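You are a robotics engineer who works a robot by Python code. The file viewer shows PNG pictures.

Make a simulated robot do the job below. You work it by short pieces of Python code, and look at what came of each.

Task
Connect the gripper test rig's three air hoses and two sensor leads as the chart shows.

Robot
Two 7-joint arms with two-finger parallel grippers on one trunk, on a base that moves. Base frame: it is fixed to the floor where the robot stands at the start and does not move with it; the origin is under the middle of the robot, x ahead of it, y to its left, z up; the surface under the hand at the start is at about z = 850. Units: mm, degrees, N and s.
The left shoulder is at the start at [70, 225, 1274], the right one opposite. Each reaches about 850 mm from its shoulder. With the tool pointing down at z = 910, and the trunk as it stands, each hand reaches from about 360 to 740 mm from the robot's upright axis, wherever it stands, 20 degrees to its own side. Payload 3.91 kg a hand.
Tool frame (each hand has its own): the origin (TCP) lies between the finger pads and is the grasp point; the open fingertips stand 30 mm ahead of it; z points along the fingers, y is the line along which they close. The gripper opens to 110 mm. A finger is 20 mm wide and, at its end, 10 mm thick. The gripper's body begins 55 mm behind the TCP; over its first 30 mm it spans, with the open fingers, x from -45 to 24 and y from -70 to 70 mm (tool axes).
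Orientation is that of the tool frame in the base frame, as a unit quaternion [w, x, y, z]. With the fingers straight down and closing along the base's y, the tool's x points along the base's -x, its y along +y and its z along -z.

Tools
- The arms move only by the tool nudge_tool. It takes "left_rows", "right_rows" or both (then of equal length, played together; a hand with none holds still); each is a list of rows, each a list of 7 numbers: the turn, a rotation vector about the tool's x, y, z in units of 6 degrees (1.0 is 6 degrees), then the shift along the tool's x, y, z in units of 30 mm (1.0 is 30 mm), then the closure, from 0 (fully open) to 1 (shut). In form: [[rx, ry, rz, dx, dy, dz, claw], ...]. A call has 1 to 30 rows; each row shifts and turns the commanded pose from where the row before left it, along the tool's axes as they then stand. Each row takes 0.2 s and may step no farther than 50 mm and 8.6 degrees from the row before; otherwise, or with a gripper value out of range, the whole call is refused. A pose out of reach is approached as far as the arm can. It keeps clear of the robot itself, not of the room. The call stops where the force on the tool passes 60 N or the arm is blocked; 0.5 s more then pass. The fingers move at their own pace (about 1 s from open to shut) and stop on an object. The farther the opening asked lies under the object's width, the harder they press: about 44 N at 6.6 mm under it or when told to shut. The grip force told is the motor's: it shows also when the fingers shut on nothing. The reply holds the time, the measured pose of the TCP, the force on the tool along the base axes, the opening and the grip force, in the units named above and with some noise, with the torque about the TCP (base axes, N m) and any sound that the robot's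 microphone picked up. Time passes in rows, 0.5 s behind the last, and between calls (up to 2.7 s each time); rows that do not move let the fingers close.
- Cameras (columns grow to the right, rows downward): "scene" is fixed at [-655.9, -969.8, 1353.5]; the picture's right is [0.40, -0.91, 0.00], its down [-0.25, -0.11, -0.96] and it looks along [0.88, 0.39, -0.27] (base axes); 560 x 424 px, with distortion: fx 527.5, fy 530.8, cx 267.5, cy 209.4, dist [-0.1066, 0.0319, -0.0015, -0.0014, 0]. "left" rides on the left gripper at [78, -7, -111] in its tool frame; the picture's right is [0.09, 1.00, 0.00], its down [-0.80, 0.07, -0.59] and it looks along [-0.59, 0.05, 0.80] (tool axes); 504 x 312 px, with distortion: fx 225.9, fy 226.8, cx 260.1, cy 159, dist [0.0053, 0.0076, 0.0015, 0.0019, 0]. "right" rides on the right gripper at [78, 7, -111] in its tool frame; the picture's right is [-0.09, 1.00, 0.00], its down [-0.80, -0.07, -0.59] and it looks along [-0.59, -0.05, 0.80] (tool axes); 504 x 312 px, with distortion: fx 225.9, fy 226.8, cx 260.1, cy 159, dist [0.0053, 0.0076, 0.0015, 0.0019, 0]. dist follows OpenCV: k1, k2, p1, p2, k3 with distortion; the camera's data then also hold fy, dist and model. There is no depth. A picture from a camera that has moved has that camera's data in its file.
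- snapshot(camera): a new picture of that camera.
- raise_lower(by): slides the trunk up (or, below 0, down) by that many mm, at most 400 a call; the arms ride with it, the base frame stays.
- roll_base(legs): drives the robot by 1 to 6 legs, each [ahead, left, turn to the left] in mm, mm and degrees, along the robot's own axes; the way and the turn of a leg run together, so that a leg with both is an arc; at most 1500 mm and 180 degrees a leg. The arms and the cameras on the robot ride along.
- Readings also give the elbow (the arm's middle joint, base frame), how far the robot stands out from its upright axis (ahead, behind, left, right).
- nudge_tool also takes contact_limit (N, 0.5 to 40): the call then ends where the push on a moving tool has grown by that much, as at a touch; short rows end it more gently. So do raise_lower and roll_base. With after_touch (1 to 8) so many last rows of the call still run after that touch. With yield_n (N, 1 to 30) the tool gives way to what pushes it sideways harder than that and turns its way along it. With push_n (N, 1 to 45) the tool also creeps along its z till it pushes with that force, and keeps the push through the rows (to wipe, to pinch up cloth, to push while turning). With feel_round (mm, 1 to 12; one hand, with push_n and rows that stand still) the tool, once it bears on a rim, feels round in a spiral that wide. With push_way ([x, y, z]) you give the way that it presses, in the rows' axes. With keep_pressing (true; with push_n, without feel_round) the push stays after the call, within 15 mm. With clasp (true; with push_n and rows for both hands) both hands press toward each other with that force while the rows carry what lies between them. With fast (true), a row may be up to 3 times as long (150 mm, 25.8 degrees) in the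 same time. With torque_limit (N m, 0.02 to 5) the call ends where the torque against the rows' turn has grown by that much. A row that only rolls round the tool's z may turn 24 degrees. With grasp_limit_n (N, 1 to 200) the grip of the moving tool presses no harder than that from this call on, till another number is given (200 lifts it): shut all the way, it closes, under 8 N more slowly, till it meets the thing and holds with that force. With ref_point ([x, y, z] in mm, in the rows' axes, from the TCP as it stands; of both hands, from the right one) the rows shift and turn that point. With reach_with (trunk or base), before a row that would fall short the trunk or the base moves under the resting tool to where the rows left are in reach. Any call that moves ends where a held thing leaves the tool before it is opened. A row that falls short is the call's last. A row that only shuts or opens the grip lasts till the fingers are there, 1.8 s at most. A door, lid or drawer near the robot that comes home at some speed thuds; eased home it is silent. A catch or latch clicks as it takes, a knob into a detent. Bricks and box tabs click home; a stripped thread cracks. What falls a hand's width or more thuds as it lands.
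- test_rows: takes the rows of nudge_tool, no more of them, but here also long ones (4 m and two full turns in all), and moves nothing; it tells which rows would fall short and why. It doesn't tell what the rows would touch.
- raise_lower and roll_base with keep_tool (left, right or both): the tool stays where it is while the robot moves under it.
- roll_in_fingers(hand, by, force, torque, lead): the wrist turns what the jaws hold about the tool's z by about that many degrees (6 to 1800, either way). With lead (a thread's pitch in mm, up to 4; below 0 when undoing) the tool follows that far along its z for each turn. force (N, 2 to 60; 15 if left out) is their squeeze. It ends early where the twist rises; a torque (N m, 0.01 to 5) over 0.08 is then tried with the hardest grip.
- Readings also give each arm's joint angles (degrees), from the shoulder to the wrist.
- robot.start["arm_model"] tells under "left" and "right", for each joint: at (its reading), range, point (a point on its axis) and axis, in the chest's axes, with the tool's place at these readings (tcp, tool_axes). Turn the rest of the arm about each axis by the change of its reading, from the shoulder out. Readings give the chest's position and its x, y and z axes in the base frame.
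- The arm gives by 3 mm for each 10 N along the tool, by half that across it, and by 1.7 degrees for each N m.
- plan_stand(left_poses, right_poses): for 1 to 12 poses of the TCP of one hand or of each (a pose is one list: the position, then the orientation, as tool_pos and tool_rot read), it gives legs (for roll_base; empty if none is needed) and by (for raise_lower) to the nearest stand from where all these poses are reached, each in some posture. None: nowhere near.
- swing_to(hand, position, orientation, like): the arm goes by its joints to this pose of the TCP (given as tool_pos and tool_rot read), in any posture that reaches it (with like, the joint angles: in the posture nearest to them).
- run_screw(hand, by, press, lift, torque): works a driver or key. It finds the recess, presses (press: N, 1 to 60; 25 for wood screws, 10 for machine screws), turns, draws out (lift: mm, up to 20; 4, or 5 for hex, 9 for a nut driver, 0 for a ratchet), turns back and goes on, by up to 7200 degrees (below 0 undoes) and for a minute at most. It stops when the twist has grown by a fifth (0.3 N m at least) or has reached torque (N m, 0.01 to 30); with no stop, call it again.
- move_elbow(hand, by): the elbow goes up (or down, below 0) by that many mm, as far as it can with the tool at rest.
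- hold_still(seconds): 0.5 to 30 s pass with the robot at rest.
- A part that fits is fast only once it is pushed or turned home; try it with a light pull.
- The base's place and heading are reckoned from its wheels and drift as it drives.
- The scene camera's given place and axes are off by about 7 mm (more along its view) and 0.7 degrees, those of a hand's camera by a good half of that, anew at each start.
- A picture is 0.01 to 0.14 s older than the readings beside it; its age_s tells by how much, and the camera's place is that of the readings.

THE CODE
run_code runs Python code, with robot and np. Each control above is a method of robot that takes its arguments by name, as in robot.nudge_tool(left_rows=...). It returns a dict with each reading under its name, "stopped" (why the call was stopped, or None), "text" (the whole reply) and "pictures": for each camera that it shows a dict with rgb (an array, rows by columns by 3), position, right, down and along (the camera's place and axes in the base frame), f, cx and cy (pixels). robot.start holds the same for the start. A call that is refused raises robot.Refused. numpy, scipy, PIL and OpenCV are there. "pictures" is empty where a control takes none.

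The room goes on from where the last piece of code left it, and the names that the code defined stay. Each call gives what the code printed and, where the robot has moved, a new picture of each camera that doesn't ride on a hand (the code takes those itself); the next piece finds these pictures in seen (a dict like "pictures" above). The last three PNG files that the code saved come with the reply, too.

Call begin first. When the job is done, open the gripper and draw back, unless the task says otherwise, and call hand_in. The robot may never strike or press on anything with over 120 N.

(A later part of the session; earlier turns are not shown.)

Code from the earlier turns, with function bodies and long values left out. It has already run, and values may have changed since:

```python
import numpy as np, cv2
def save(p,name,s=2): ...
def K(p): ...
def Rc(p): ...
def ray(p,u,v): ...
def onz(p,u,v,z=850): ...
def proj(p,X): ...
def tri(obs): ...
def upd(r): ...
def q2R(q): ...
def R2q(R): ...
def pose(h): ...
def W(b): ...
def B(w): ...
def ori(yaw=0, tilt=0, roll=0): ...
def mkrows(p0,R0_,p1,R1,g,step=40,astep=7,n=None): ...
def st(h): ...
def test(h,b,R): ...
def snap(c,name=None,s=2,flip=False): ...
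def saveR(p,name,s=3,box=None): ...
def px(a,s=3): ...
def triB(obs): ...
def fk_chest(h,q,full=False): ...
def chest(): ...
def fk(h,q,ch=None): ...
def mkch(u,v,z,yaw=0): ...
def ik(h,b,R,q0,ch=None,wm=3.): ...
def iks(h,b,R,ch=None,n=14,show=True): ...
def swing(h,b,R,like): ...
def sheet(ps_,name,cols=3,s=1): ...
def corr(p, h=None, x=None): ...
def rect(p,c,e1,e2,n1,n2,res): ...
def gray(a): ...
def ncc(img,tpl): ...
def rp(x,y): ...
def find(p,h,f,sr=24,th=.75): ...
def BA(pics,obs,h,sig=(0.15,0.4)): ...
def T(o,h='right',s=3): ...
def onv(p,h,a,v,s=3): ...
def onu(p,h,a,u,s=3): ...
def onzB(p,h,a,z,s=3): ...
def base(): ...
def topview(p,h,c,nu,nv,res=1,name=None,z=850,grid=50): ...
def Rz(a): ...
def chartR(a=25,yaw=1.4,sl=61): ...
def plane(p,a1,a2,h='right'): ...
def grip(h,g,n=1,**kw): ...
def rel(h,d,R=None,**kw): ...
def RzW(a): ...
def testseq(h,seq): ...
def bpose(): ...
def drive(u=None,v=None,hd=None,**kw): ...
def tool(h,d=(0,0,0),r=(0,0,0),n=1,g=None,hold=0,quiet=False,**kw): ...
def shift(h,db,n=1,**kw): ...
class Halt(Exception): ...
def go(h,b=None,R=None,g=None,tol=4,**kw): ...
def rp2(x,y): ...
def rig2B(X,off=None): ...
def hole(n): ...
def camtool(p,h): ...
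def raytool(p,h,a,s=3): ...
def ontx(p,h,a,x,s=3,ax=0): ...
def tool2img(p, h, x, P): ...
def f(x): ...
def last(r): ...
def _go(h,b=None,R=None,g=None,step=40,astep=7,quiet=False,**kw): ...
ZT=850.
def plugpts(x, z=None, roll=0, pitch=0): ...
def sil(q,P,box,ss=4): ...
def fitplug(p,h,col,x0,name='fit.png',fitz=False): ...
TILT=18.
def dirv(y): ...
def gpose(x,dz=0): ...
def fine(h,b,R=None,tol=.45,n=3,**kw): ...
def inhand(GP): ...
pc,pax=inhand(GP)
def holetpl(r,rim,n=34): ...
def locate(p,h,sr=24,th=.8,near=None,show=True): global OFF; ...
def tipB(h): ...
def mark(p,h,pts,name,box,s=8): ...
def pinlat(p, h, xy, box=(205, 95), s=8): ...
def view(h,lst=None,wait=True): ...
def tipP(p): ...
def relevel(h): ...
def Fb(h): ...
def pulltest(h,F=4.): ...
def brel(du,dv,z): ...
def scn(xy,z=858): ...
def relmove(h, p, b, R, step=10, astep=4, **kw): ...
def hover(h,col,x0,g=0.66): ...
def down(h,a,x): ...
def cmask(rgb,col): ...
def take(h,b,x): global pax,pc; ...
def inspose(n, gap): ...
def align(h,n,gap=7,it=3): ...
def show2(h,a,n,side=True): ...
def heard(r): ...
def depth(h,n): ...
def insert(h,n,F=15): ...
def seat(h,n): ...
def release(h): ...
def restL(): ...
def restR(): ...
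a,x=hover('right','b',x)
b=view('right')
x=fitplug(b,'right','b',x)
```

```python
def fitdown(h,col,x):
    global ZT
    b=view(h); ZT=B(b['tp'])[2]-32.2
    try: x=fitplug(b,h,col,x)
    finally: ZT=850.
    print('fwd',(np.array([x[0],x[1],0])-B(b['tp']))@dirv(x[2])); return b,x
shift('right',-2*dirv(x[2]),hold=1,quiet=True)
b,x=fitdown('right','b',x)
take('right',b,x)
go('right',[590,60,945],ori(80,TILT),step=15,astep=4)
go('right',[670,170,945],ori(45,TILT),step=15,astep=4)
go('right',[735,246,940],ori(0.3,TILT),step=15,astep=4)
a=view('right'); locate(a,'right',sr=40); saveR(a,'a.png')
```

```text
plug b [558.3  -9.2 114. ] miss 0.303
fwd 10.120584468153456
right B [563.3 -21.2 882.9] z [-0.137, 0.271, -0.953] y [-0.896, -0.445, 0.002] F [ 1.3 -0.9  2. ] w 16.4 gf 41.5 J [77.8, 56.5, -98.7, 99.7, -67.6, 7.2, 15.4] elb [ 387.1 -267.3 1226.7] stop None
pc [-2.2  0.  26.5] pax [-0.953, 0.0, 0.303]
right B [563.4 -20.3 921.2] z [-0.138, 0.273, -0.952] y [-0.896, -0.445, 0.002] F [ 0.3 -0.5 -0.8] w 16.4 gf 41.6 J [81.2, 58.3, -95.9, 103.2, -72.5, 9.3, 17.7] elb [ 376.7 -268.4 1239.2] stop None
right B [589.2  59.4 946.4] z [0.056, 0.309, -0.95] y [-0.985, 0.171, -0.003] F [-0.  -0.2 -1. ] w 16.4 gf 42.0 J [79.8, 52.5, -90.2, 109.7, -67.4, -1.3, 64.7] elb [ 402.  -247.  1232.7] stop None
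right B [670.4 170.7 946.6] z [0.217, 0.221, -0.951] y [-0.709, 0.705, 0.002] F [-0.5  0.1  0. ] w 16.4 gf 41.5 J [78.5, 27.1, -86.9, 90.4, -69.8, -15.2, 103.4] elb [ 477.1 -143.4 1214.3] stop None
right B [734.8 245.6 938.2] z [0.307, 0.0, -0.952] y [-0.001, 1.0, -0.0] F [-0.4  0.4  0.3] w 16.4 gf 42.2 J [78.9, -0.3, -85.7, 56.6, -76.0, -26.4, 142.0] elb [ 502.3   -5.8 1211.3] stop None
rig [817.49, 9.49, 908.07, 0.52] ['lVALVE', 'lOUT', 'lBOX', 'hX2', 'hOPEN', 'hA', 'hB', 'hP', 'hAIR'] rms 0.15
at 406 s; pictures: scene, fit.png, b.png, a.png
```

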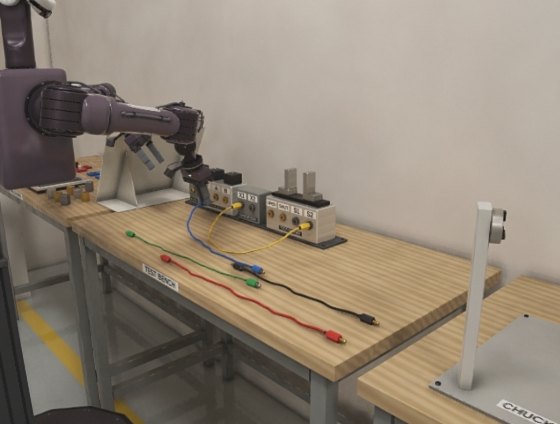

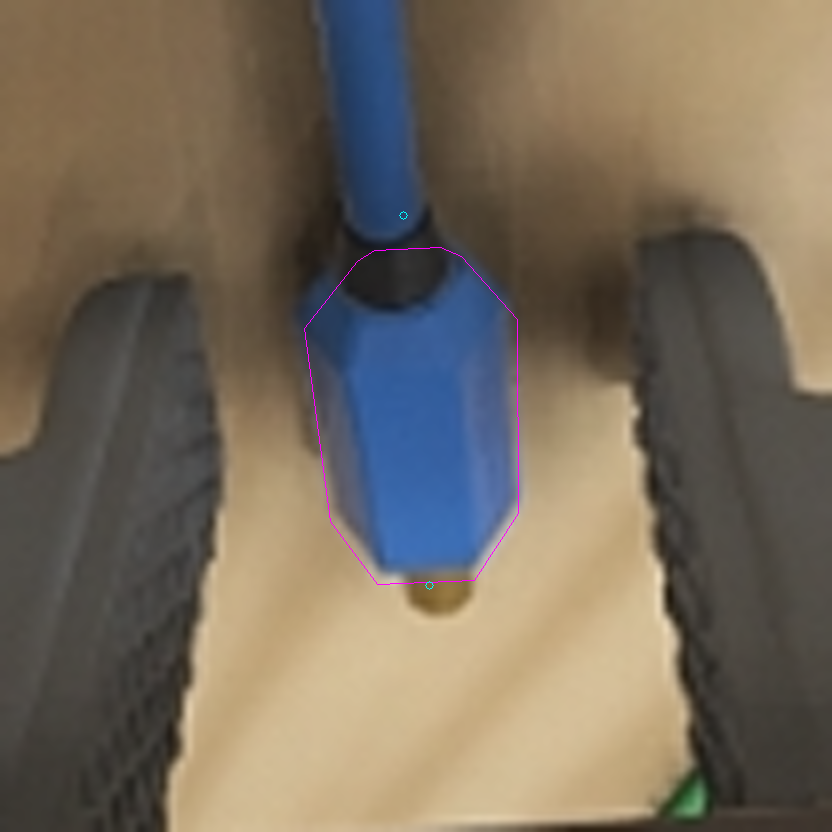

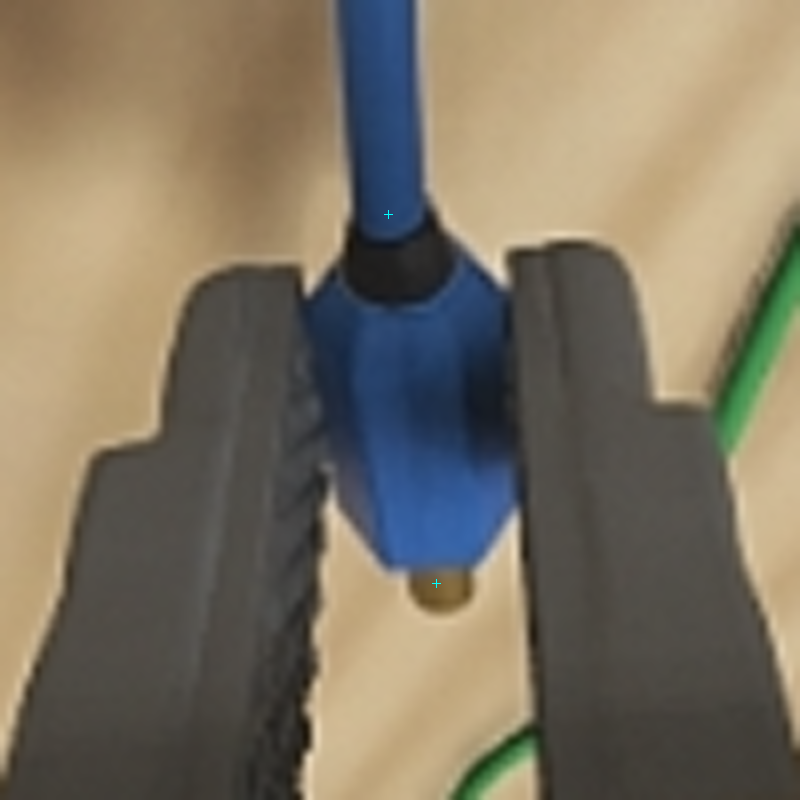

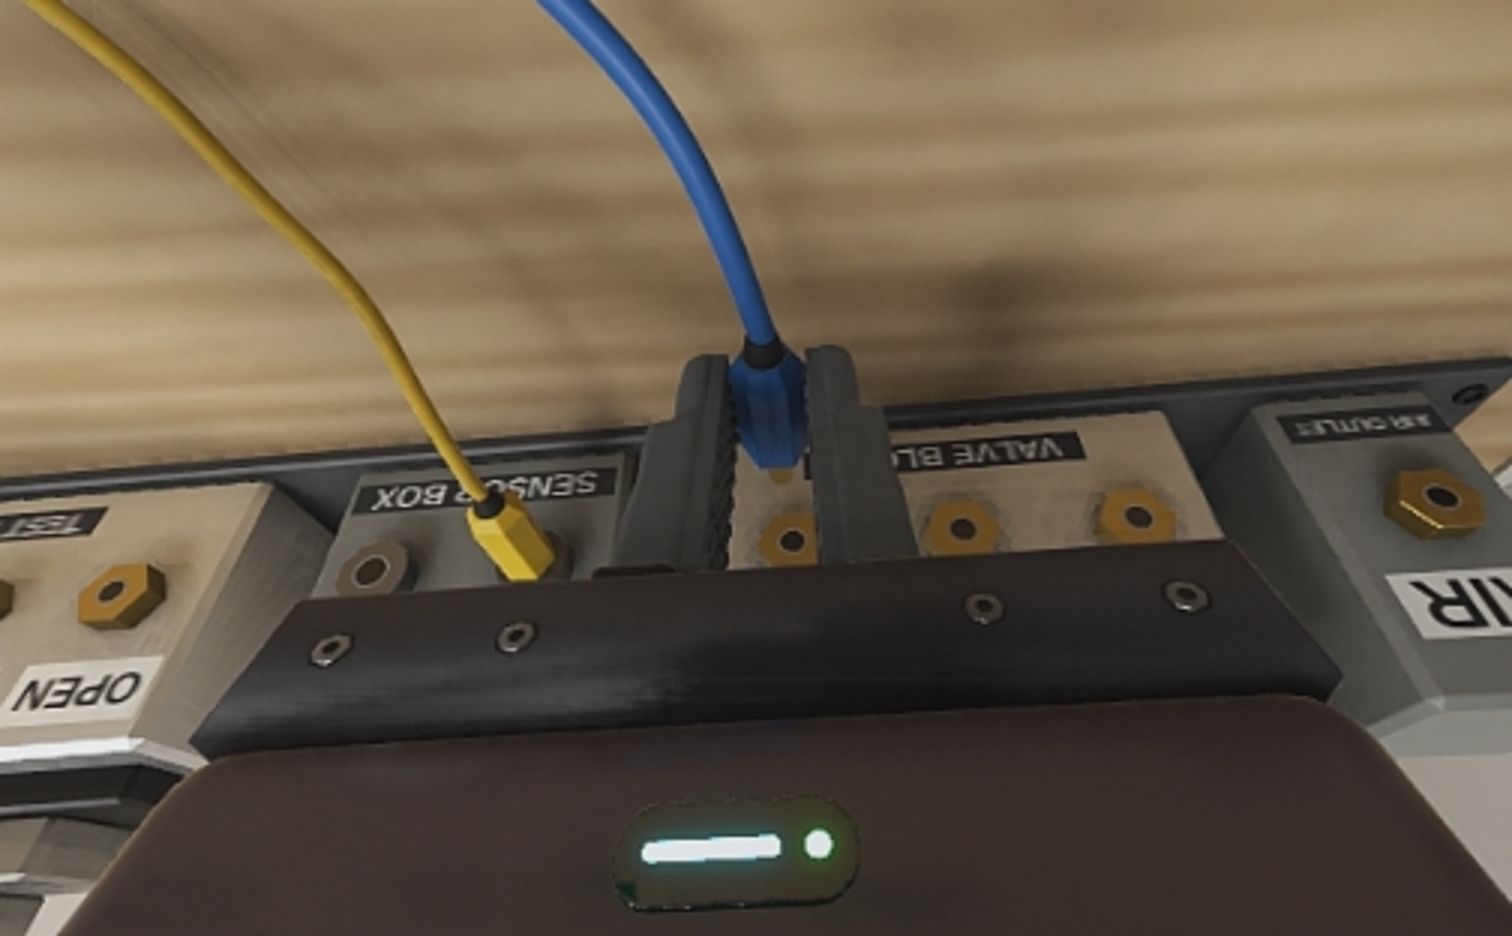

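```python
drive(140,262,keep_tool='both'); st('right'); st('left')
a=view('right'); locate(a,'right',sr=24)
pc=pc+0.6*np.array([pax[2],0,-pax[0]])   # pins have sat about 0.6 mm lower than modelled
go('right',*inspose('B',22),step=8)
a=align('right','B',10,4); show2('right',a,'B')
```

```text
base [140.4 261.6] hd -0.5 chest z 1271.2 None
right B [733.8 245.5 938.9] z [0.305, -0.0, -0.952] y [-0.001, 1.0, -0.001] F [-0.7 -0.8 -1.1] w 16.4 gf 41.6 J [77.9, 11.4, -85.2, 68.0, -76.2, -26.5, 141.7] elb [ 503.3   -2.2 1209.2] stop None
left B [ 659.   439.  1048.9] z [0.404, -0.403, -0.821] y [0.707, 0.707, 0.001] F [ 0.4  0.4 -0.2] w 109.7 gf 0.1 J [103.9, 65.1, -106.8, 116.5, -49.0, -0.9, 96.5] elb [ 351.6  751.7 1297.8] stop None
rig [817.28, 10.21, 908.66, 0.6] ['lVALVE', 'lOUT', 'lBOX', 'hX2', 'hOPEN', 'hA', 'hB', 'hP', 'hAIR'] rms 0.12
right B [757.7 247.5 934.7] z [0.303, 0.001, -0.953] y [-0.011, 1.0, -0.003] F [-0.1  0.   0.1] w 16.4 gf 41.8 J [78.4, 8.0, -85.8, 59.7, -73.8, -24.6, 136.0] elb [ 500.9   16.3 1211.3] stop None
rig [818.32, 9.69, 908.69, 0.65] ['lVALVE', 'lOUT', 'hX2', 'hA', 'hB', 'hP'] rms 0.09
  err [-11.6   0.6   0.5] 0.2
  err [0.4 0.1 0.2] 0.2
at 411 s; pictures: scene, a.png, b.png
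```

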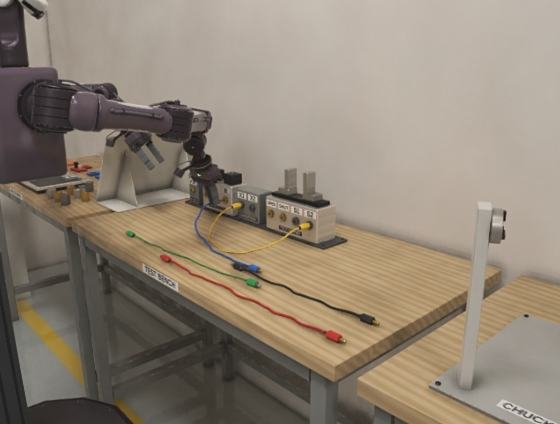

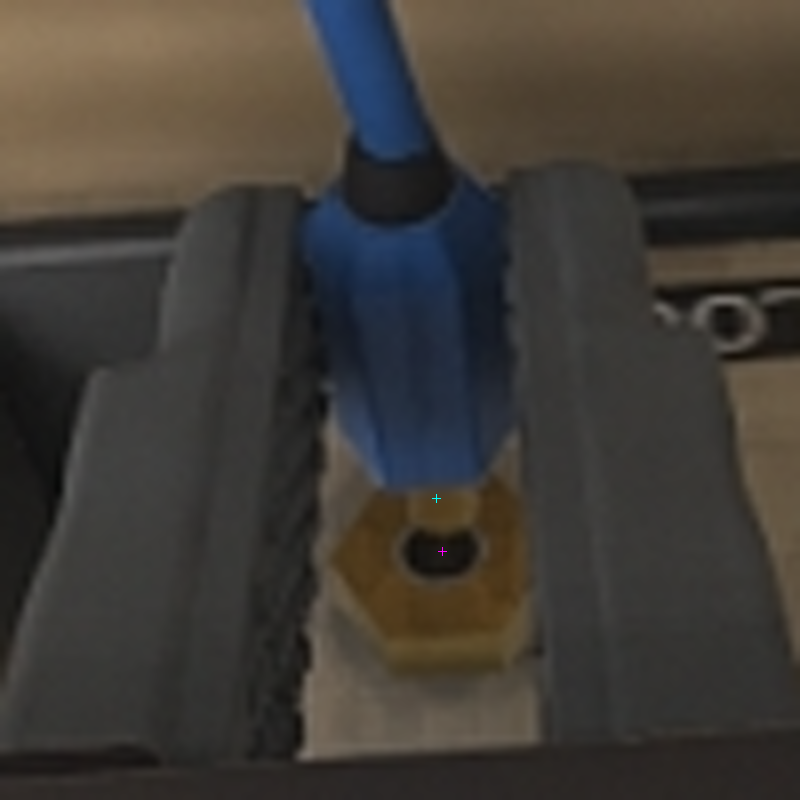

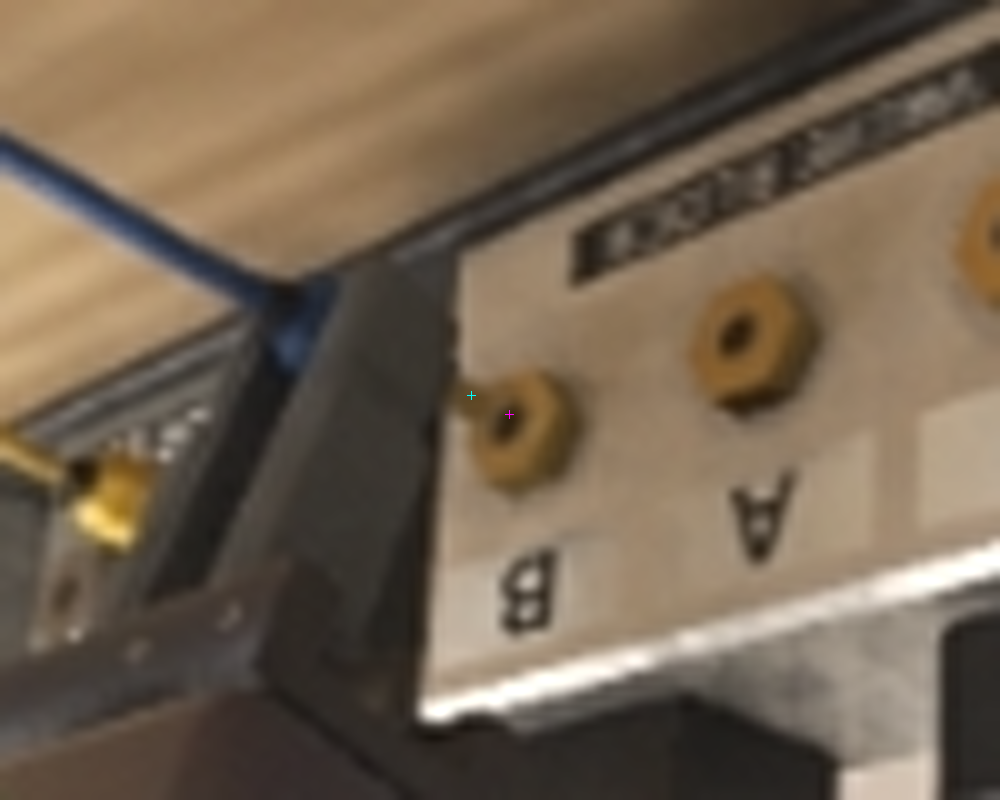

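```python
shift('right',[0,-0.5,0.2],hold=1,quiet=True)
a,e=insert('right','B',18); show2('right',a,'B')
```

```text
right B [777.9 247.2 934.4] z [0.305, 0.001, -0.952] y [-0.01, 1.0, -0.002] F [ 0.9 -0.5  0.1] w 16.4 gf 41.2 J [79.1, 5.2, -86.1, 52.3, -72.0, -22.9, 131.5] elb [ 503.9   32.6 1211.2] stop stopped in row 10 (right hand): the force on the tool changed by as much as was asked; the commanded pose now lies on the row's line, as far along as the tool got
[]
['the right tool went since the first touch: [8.8, -4.0, 0.3]', 'heard: snap']
right B [790.3 246.2 934.3] z [0.293, 0.003, -0.956] y [-0.014, 1.0, -0.001] F [-4.2 -0.7  1.5] w 16.4 gf 41.5 J [79.7, 2.2, -86.0, 45.2, -71.4, -20.8, 127.6] elb [ 506.8   47.1 1215.2] stop stopped in row 5 (right hand): it sank and bears again, or is held from two sides; the commanded pose is now the measured one
depth [10.9 -0.5  0.3] F [-3.4 -1.5  2.5]
at 418 s; pictures: scene, a.png, b.png
```

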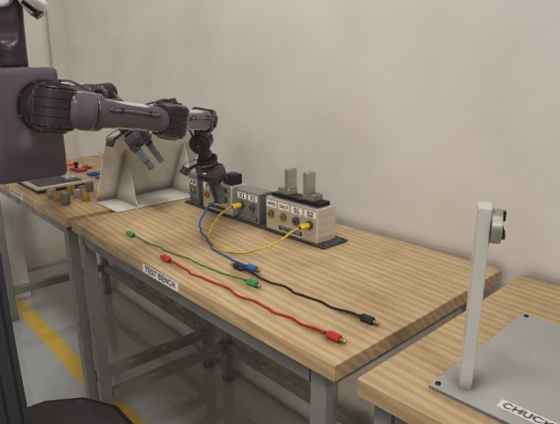

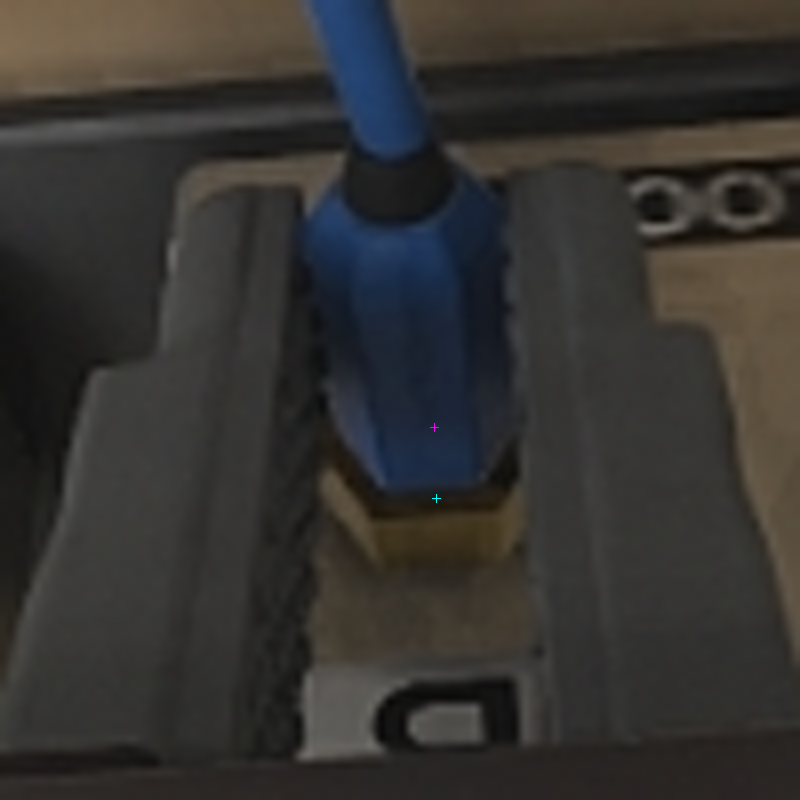

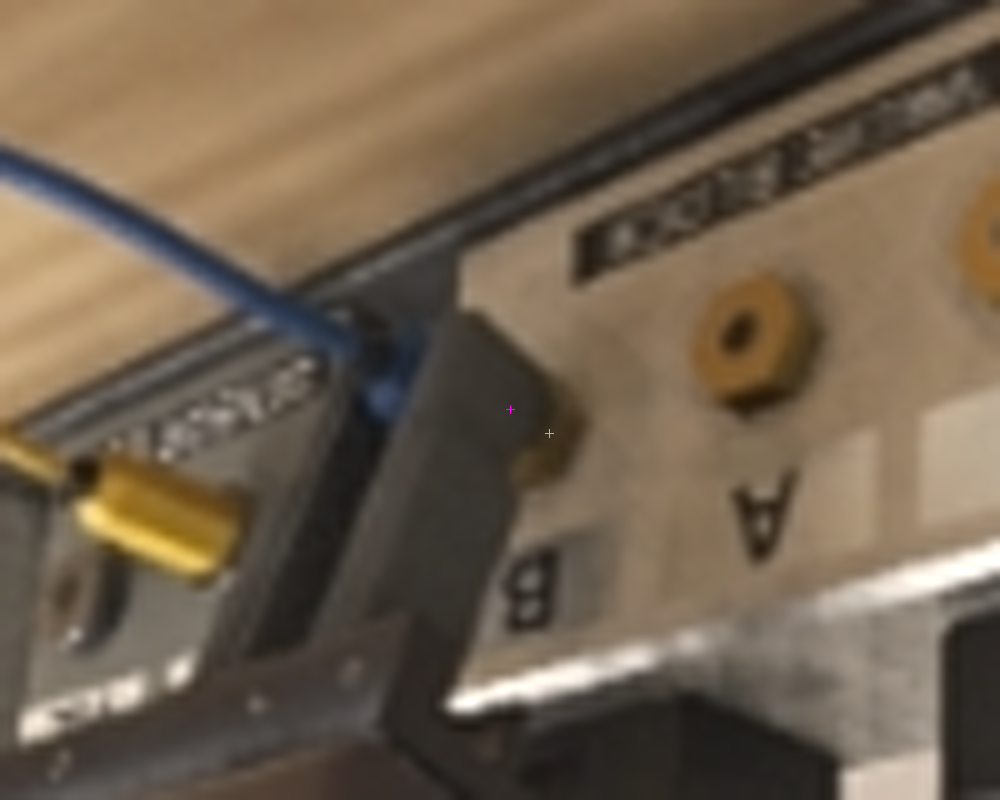

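```python
def finish(h,n):
    e1,e2=seat(h,n)
    if not(abs(e1[0]-e2[0])<1.2 and Fb(h)[0]>2.5): raise Halt('not holding')
    release(h)
finish('right','B')
c=view('left'); uv=proj(corr(c,'left'),W(hole('B')))[0].astype(int); saveR(c,'b.png',8,(uv[0]-70,uv[1]-45,uv[0]+50,uv[1]+45))
go('right',[680,120,1040],ori(20,25))
go('right',[570,-130,1020],ori(20,15),g=0.0)
a=view('right'); topview(a,'right',(600,-120),500,800,0.5,'a.png',z=855,grid=25);
```

```text
right B [790.5 246.2 934.5] z [0.288, -0.0, -0.958] y [-0.014, 1.0, -0.004] F [-16.1  -3.2   5.1] w 16.4 gf 41.8 J [79.8, 1.0, -86.2, 42.6, -71.4, -20.0, 126.2] elb [ 503.6   51.  1217.7] stop None
[]
depth [11.  -0.3  0.2] F [-15.3  -1.8   6. ]
  u 790.4 F [-9.4 -1.9  4.3] []
  u 790.3 F [-2.5 -0.6  1.7] []
  u 790.1 F [3.6 0.7 1.9] []
depth [10.9 -0.3  0.2] F [3.2 0.7 2.3]
right B [790.8 247.  932.2] z [0.294, 0.001, -0.956] y [-0.016, 1.0, -0.003] F [ 0.7  0.7 -0.5] w 30.4 gf 0.1 J [79.4, 2.5, -85.9, 45.8, -71.3, -21.3, 127.6] elb [ 504.8   44.7 1217.5] stop None
right B [782.4 246.4 980.5] z [0.294, 0.001, -0.956] y [-0.014, 1.0, -0.003] F [-0.9  0.8 -0.5] w 30.4 gf 0.1 J [82.9, 4.7, -82.5, 51.7, -78.0, -22.1, 132.0] elb [ 506.9   32.6 1234.7] stop None
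right B [ 679.1  119.3 1040.3] z [0.396, 0.145, -0.907] y [-0.341, 0.94, 0.001] F [-0.2  0.  -0.8] w 30.4 gf 0.1 J [89.8, 47.0, -87.7, 107.7, -72.4, -15.5, 127.8] elb [ 426.9 -168.8 1270.7] stop None
right B [ 570.9 -130.  1017.3] z [0.245, 0.094, -0.965] y [-0.342, 0.94, 0.004] F [-0.4 -0.7  0.9] w 109.3 gf 0.1 J [86.3, 88.1, -84.8, 114.0, -76.0, -0.9, 95.6] elb [ 235.9 -262.7 1265.8] stop None
at 435 s; pictures: scene, b.png, a.png
```

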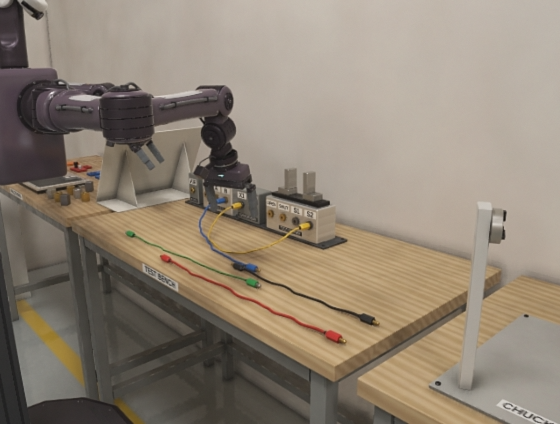

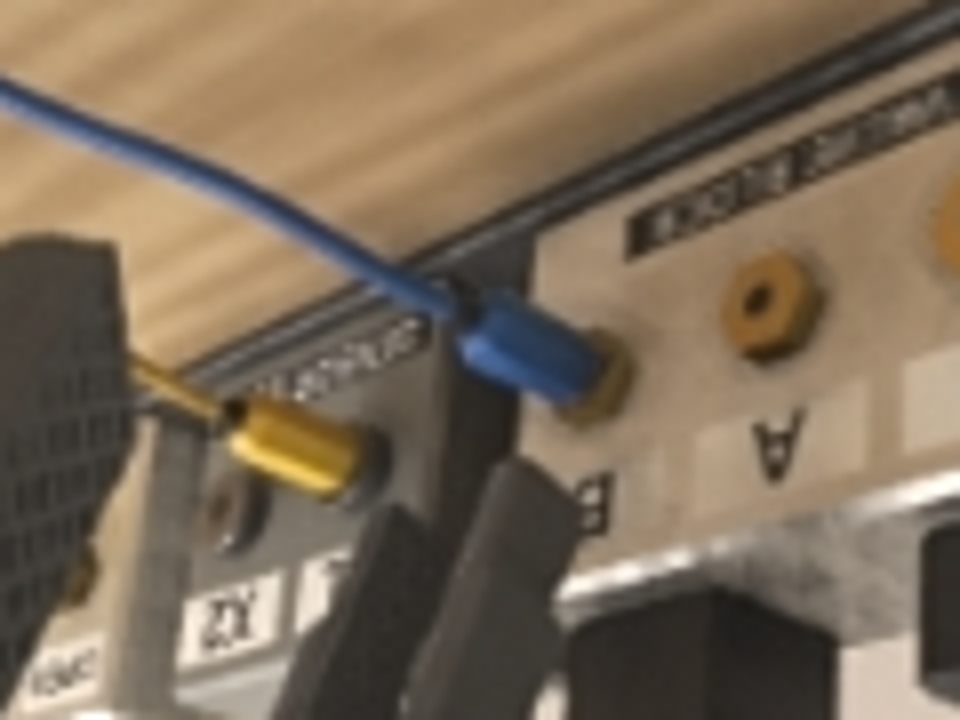

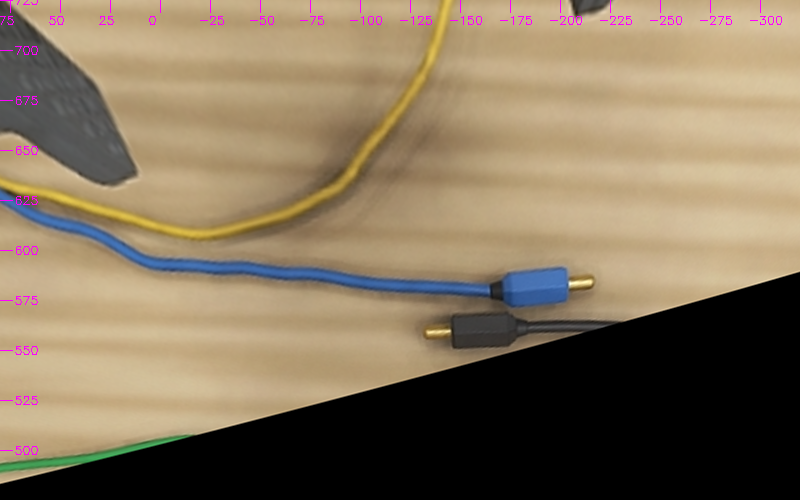

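```python
go('right',[583,-112,930],ori(88,TILT),g=0.8)
go('right',[583,-112,892],ori(88,TILT),step=8)
a=view('right'); saveR(a,'a.png',2)
r=shift('right',[0,0,-13],n=13,contact_limit=3)
if r['stopped']: shift('right',[0,0,0.8],hold=1,quiet=True)
shift('right',[42,0,0],n=14,contact_limit=6)
shift('right',[-5,0,0],quiet=True); shift('right',[0,0,80],n=5)
a=view('right'); topview(a,'right',(600,-180),400,600,0.4,'b.png',z=855,grid=25);
```

```text
right B [ 582.6 -112.5  931.2] z [0.01, 0.307, -0.952] y [-0.999, 0.036, 0.001] F [-0.3  0.9 -0.9] w 22.5 gf 0.1 J [79.9, 75.3, -93.2, 94.1, -70.7, 13.2, 20.8] elb [ 300.8 -247.  1252.6] stop None
right B [ 583.2 -111.2  892.6] z [0.013, 0.31, -0.951] y [-0.999, 0.039, -0.001] F [ 0.7 -0.7 -0.8] w 22.5 gf 0.2 J [75.3, 73.1, -94.7, 90.8, -65.2, 12.3, 19.5] elb [ 308.  -246.4 1242.9] stop None
right B [ 584.4 -111.7  881.4] z [0.015, 0.309, -0.951] y [-0.999, 0.039, -0.003] F [-0.1  0.2  0.9] w 22.5 gf 0.1 J [74.1, 72.4, -94.9, 89.8, -63.9, 12.1, 19.1] elb [ 313.2 -241.9 1238.3] stop stopped in row 13 (right hand): the force on the tool changed by as much as was asked; the commanded pose now lies on the row's line, as far along as the tool got
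right B [ 625.  -112.   883.4] z [0.013, 0.31, -0.951] y [-0.999, 0.041, -0.001] F [-0.2 -0.5  0. ] w 22.5 gf 0.1 J [75.4, 65.0, -94.3, 79.5, -66.3, 14.2, 16.8] elb [ 347.4 -224.6 1232.5] stop None
right B [ 619.9 -111.8  962.8] z [0.015, 0.309, -0.951] y [-0.999, 0.039, -0.003] F [-0.5 -0.1  0.8] w 22.5 gf 0.0 J [82.4, 69.5, -89.4, 86.2, -77.3, 14.6, 19.2] elb [ 332.9 -236.9 1255.1] stop None
at 449 s; pictures: scene, a.png, b.png
```

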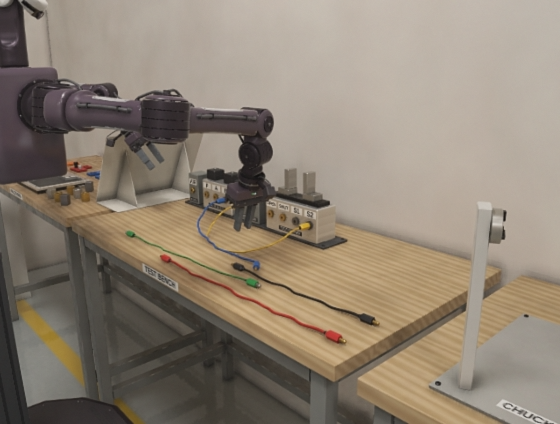

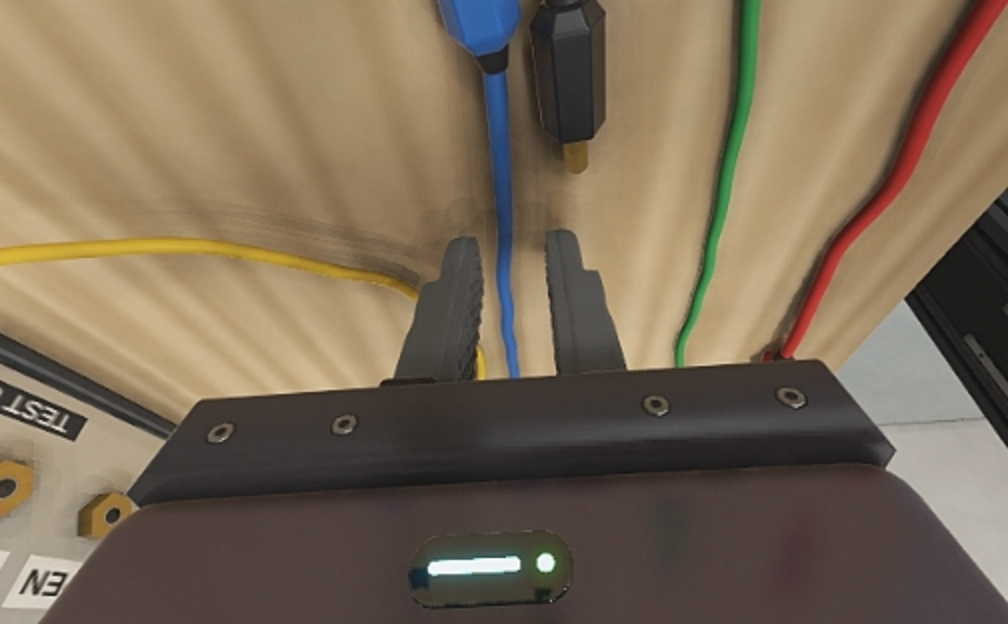

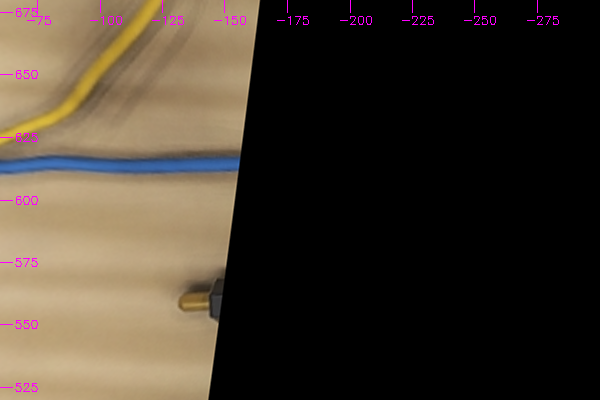

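```python
restR()
drive(140,-120)
go('left',[615,-140,985],ori(-88,TILT),g=0.66)
a=view('left'); x=fitplug(a,'left','b',[613,-190,-88],None)
a,x=hover('left','b',x)
down('left',a,x)
b,x=fitdown('left','b',x); saveR(b,'a.png',2)
```

```text
right B [ 618.8  -13.6 1050.4] z [0.467, 0.329, -0.821] y [-0.575, 0.818, 0.001] F [-0.5  0.6  0.4] w 109.9 gf 0.1 J [77.9, 84.8, -77.4, 122.6, -56.0, -1.9, 91.4] elb [ 252.6 -261.7 1264.3] stop None
base [ 138.8 -115.1] hd -0.3 chest z 1270.0 None
left B [ 614.3 -140.3  985.4] z [0.008, -0.309, -0.951] y [0.999, 0.035, -0.003] F [0.7 1.  0.2] w 37.6 gf 0.1 J [99.2, 21.5, -107.0, 96.5, -57.6, 10.5, 79.6] elb [ 492.7  197.9 1307. ] stop None
plug b [ 600.1 -182.1 -132.4] miss 0.109
left B [ 606.3 -174.7  911.8] z [-0.208, -0.228, -0.951] y [0.74, -0.673, -0.001] F [-1.   0.4  0. ] w 37.6 gf 0.1 J [96.2, 4.1, -119.6, 77.5, -51.7, 26.7, 36.4] elb [ 508.9  109.5 1290.8] stop None
plug b [ 602.1 -181.9 -130.5] miss 0.208
plug b [ 602.  -183.7 -132.1] miss 0.237
left B [ 605.6 -178.1  881.5] z [-0.207, -0.229, -0.951] y [0.74, -0.672, 0.001] F [0.5 0.  0.5] w 37.6 gf 0.0 J [92.4, 2.2, -121.2, 73.7, -50.1, 25.5, 34.9] elb [ 510.    98.4 1272. ] stop stopped in row 8 (left hand): the force on the tool changed by as much as was asked; the commanded pose now lies on the row's line, as far along as the tool got
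plug b [ 601.9 -183.  -132.9] miss 0.266
fwd 6.904889917047316
at 465 s; pictures: scene, fit.png, a.png
```

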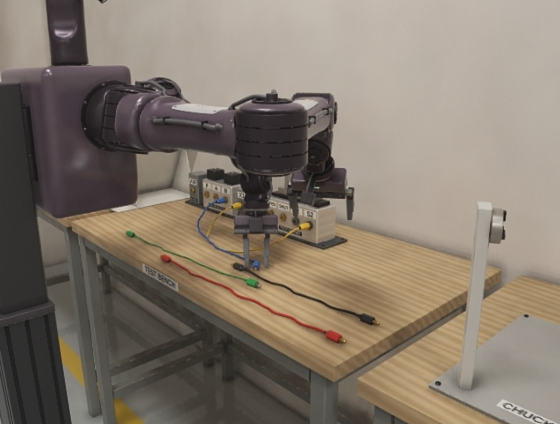

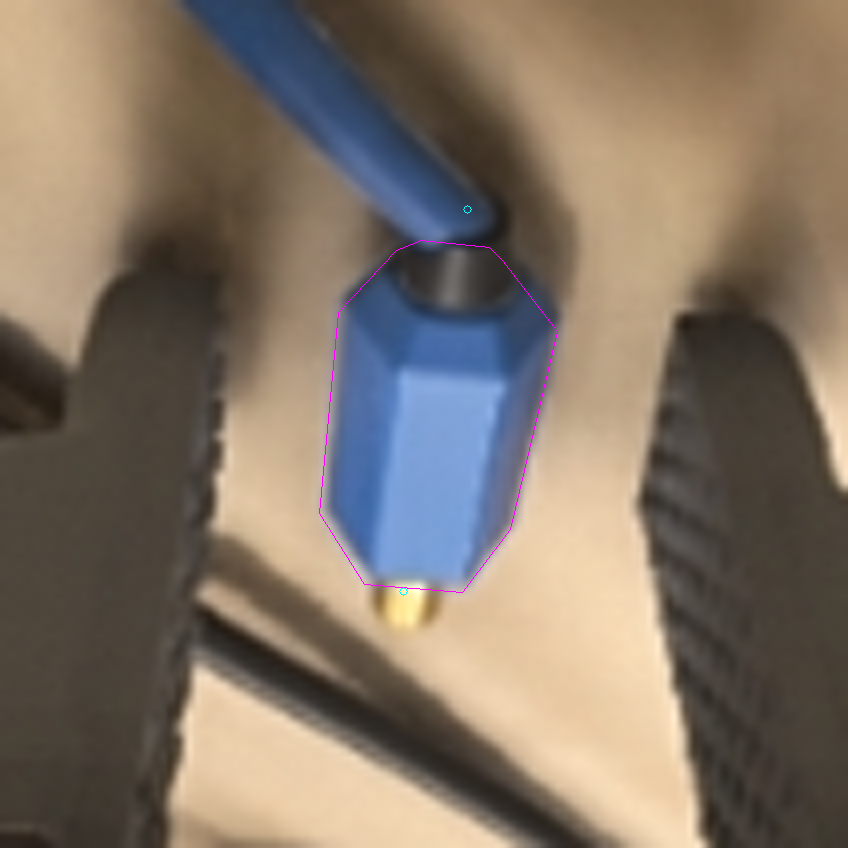

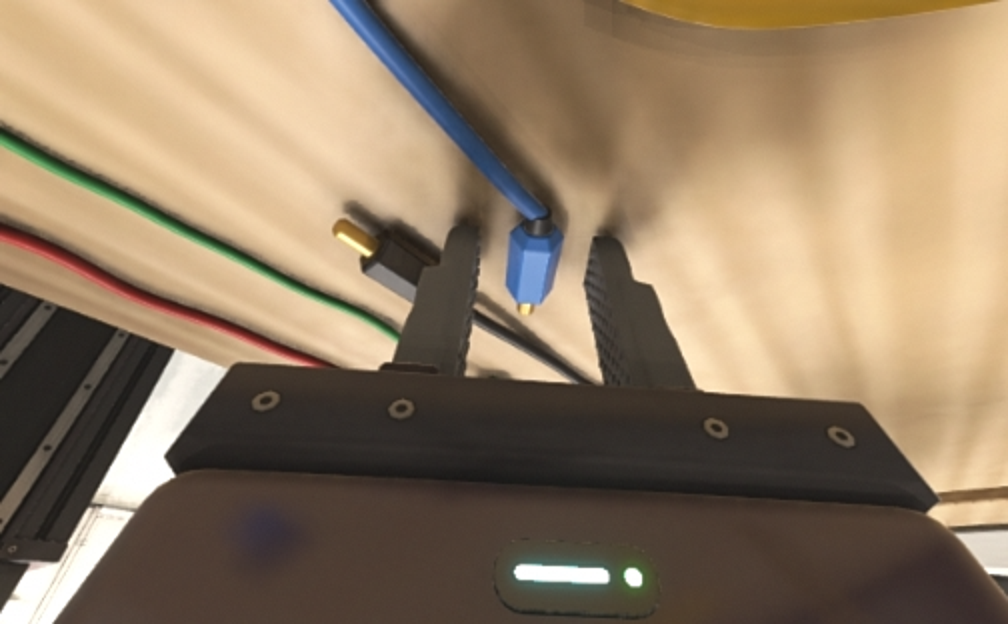

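```python
_take=take
def take(h,b,x):
    global pc
    _take(h,b,x); pc=pc+0.6*np.array([pax[2],0,-pax[0]])
take('left',b,x)
go('left',[640,-150,955],ori(-85,TILT),step=15,astep=4)
go('left',[700,-70,955],ori(-40,TILT),step=15,astep=4)
go('left',[735,10,945],ori(0.3,TILT),step=15,astep=4)
a=view('left'); locate(a,'left',sr=40); saveR(a,'a.png')
```

```text
left B [ 605.3 -178.2  882. ] z [-0.203, -0.232, -0.951] y [0.742, -0.67, 0.005] F [-0.7  0.5  1.9] w 16.5 gf 44.0 J [92.4, 2.3, -121.1, 73.9, -50.0, 25.3, 34.9] elb [ 511.4  101.  1268.8] stop None
pc [ 1.   0.  25.5] pax [-0.951, 0.0, 0.308]
left B [ 604.9 -179.7  920.9] z [-0.204, -0.23, -0.952] y [0.742, -0.67, 0.003] F [-0.1 -0.5 -0.1] w 16.5 gf 44.0 J [96.5, 4.3, -118.2, 77.7, -53.1, 26.6, 36.2] elb [ 508.2  109.2 1294.1] stop None
left B [ 641.3 -149.4  955.7] z [0.016, -0.309, -0.951] y [0.997, 0.081, -0.01] F [-0.  -0.1 -0.4] w 16.5 gf 44.3 J [95.1, 17.6, -107.4, 87.9, -56.7, 10.1, 77.6] elb [ 500.1  181.1 1286.7] stop None
left B [699.  -70.3 955.8] z [0.238, -0.198, -0.951] y [0.641, 0.768, 0.001] F [-0.6 -1.1  0.2] w 16.5 gf 44.7 J [92.2, 26.5, -103.4, 88.7, -60.8, -5.0, 112.1] elb [ 490.4  223.7 1269.2] stop None
left B [734.7  10.3 945. ] z [0.315, 0.005, -0.949] y [-0.007, 1.0, 0.003] F [ 0.   0.2 -0.3] w 16.5 gf 44.0 J [90.0, 29.3, -101.7, 83.6, -67.6, -13.8, 143.8] elb [ 484.7  236.6 1257.2] stop None
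rig [817.52, 9.48, 908.37, 0.47] ['lGRIP', 'lSENS', 'lBOX', 'hS1', 'hX2', 'hOPEN', 'hSHUT'] rms 0.16
at 479 s; pictures: scene, b.png, a.png
```

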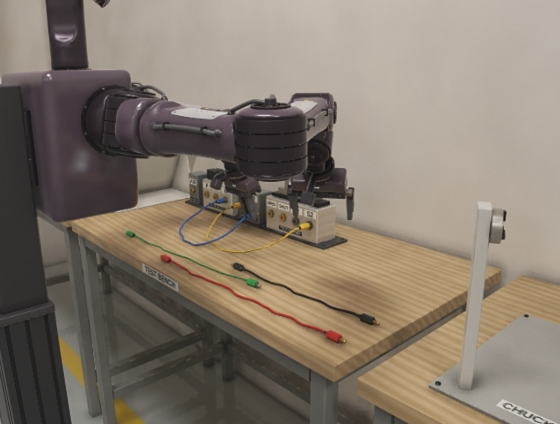

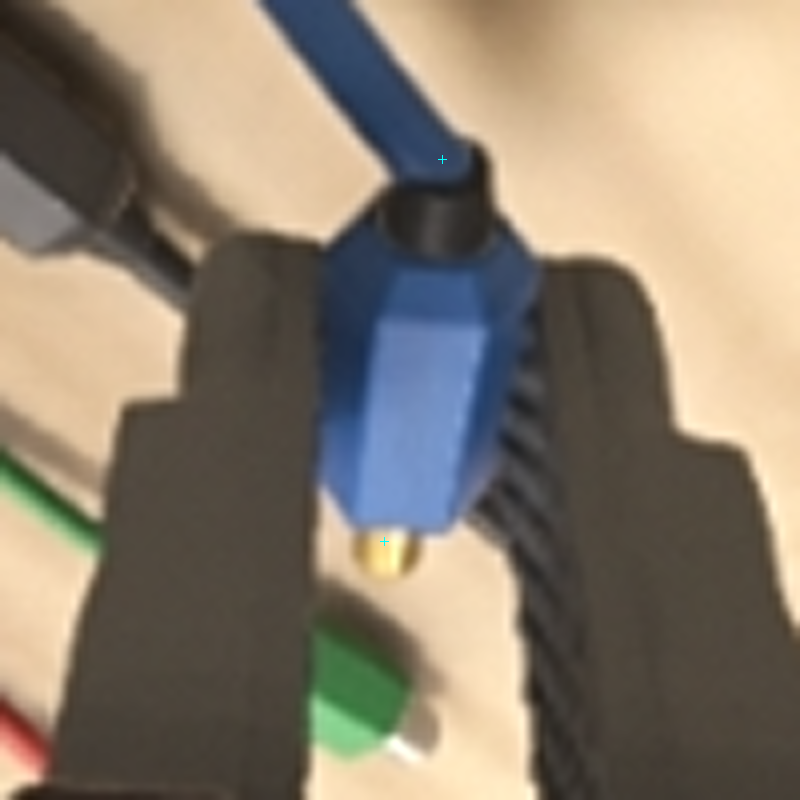

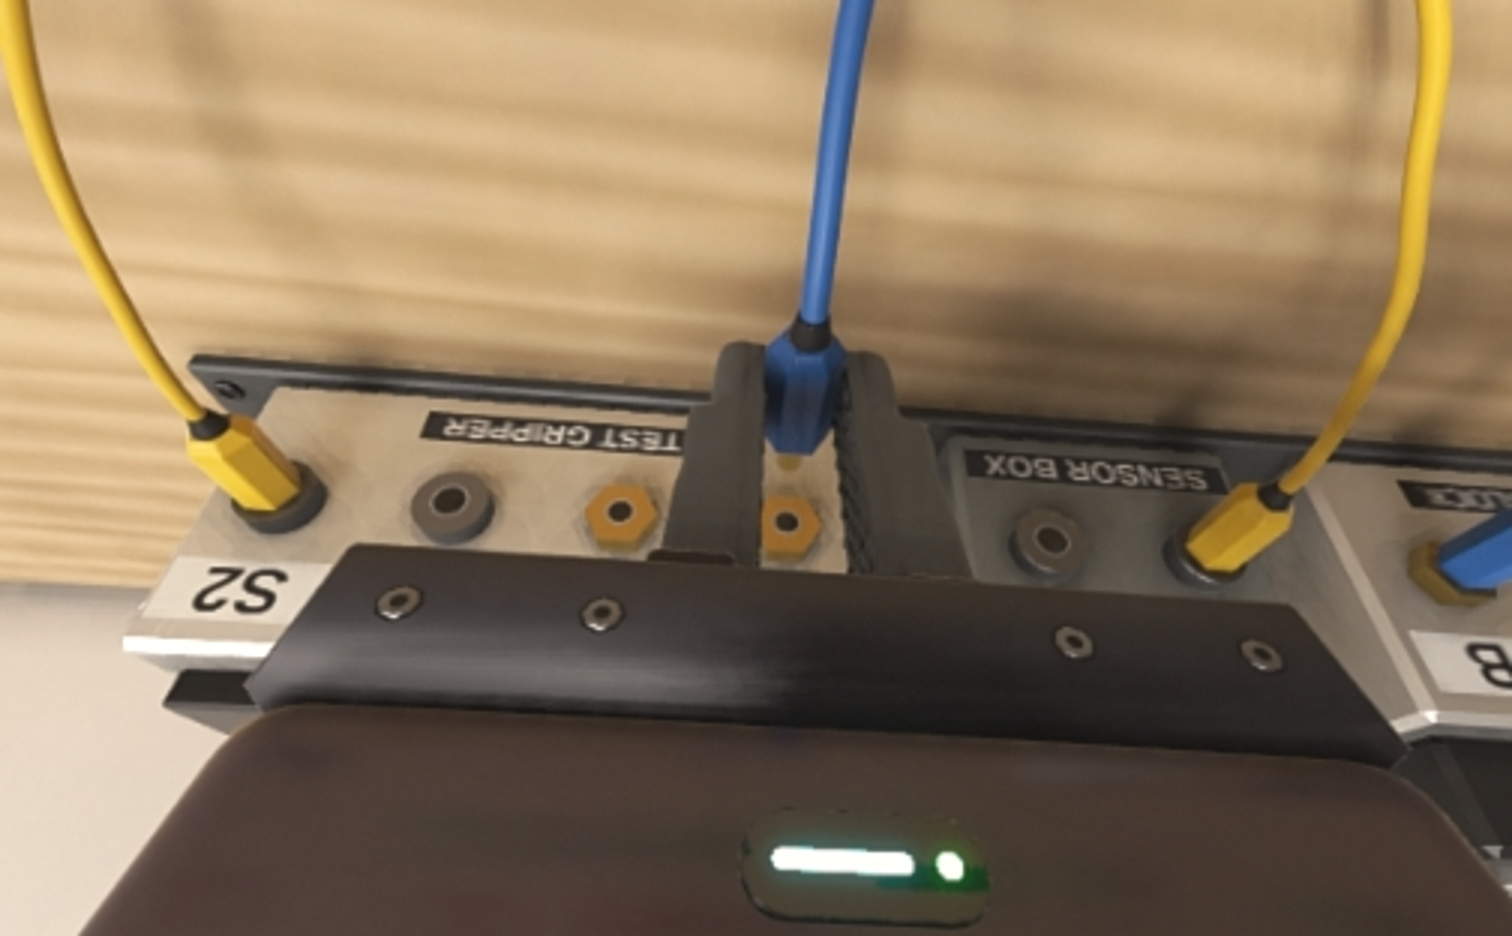

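```python
go('left',*inspose('OPEN',22),step=8)
a=align('left','OPEN',10,4); show2('left',a,'OPEN',False)
import shutil; shutil.copy('a.png','b.png')
shift('left',[0,-0.2,0.2],hold=1,quiet=True)
a,e=insert('left','OPEN',18); show2('left',a,'OPEN',False)
```

```text
left B [760.9  15.5 933.7] z [0.307, 0.003, -0.952] y [-0.006, 1.0, 0.001] F [ 0.3  0.6 -0.4] w 16.5 gf 44.1 J [88.7, 26.3, -102.1, 74.9, -65.4, -11.5, 138.5] elb [ 488.8  224.4 1251.3] stop None
rig [817.86, 8.18, 908.92, 0.52] ['lS2', 'lTEST', 'lGRIP', 'lSENS', 'lBOX', 'hS1', 'hX2', 'hOPEN', 'hSHUT'] rms 0.2
  err [-13.2   1.2  -1.5] 0.3
  err [ 0.3 -0.1 -0.3] 0.1
left B [786.7  11.8 934.4] z [0.303, -0.001, -0.953] y [-0.001, 1.0, -0.001] F [-4.1  0.  -0.9] w 16.5 gf 43.9 J [88.0, 22.3, -101.9, 66.1, -64.9, -9.1, 134.1] elb [ 497.4  202.4 1249.9] stop None
[]
['the left tool went since the first touch: [8.3, -4.4, -0.2]', 'heard: snap']
left B [796.4  13.4 934.5] z [0.306, 0.015, -0.952] y [-0.011, 1.0, 0.013] F [-4.6 -0.9  1.7] w 16.5 gf 44.0 J [87.7, 20.3, -101.8, 62.6, -65.1, -9.0, 133.1] elb [ 498.7  193.6 1245.4] stop stopped in row 5 (left hand): it sank and bears again, or is held from two sides; the commanded pose is now the measured one
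depth [10.5 -0.5  0. ] F [-4.  -1.1  1.8]
at 488 s; pictures: scene, b.png, a.png
```

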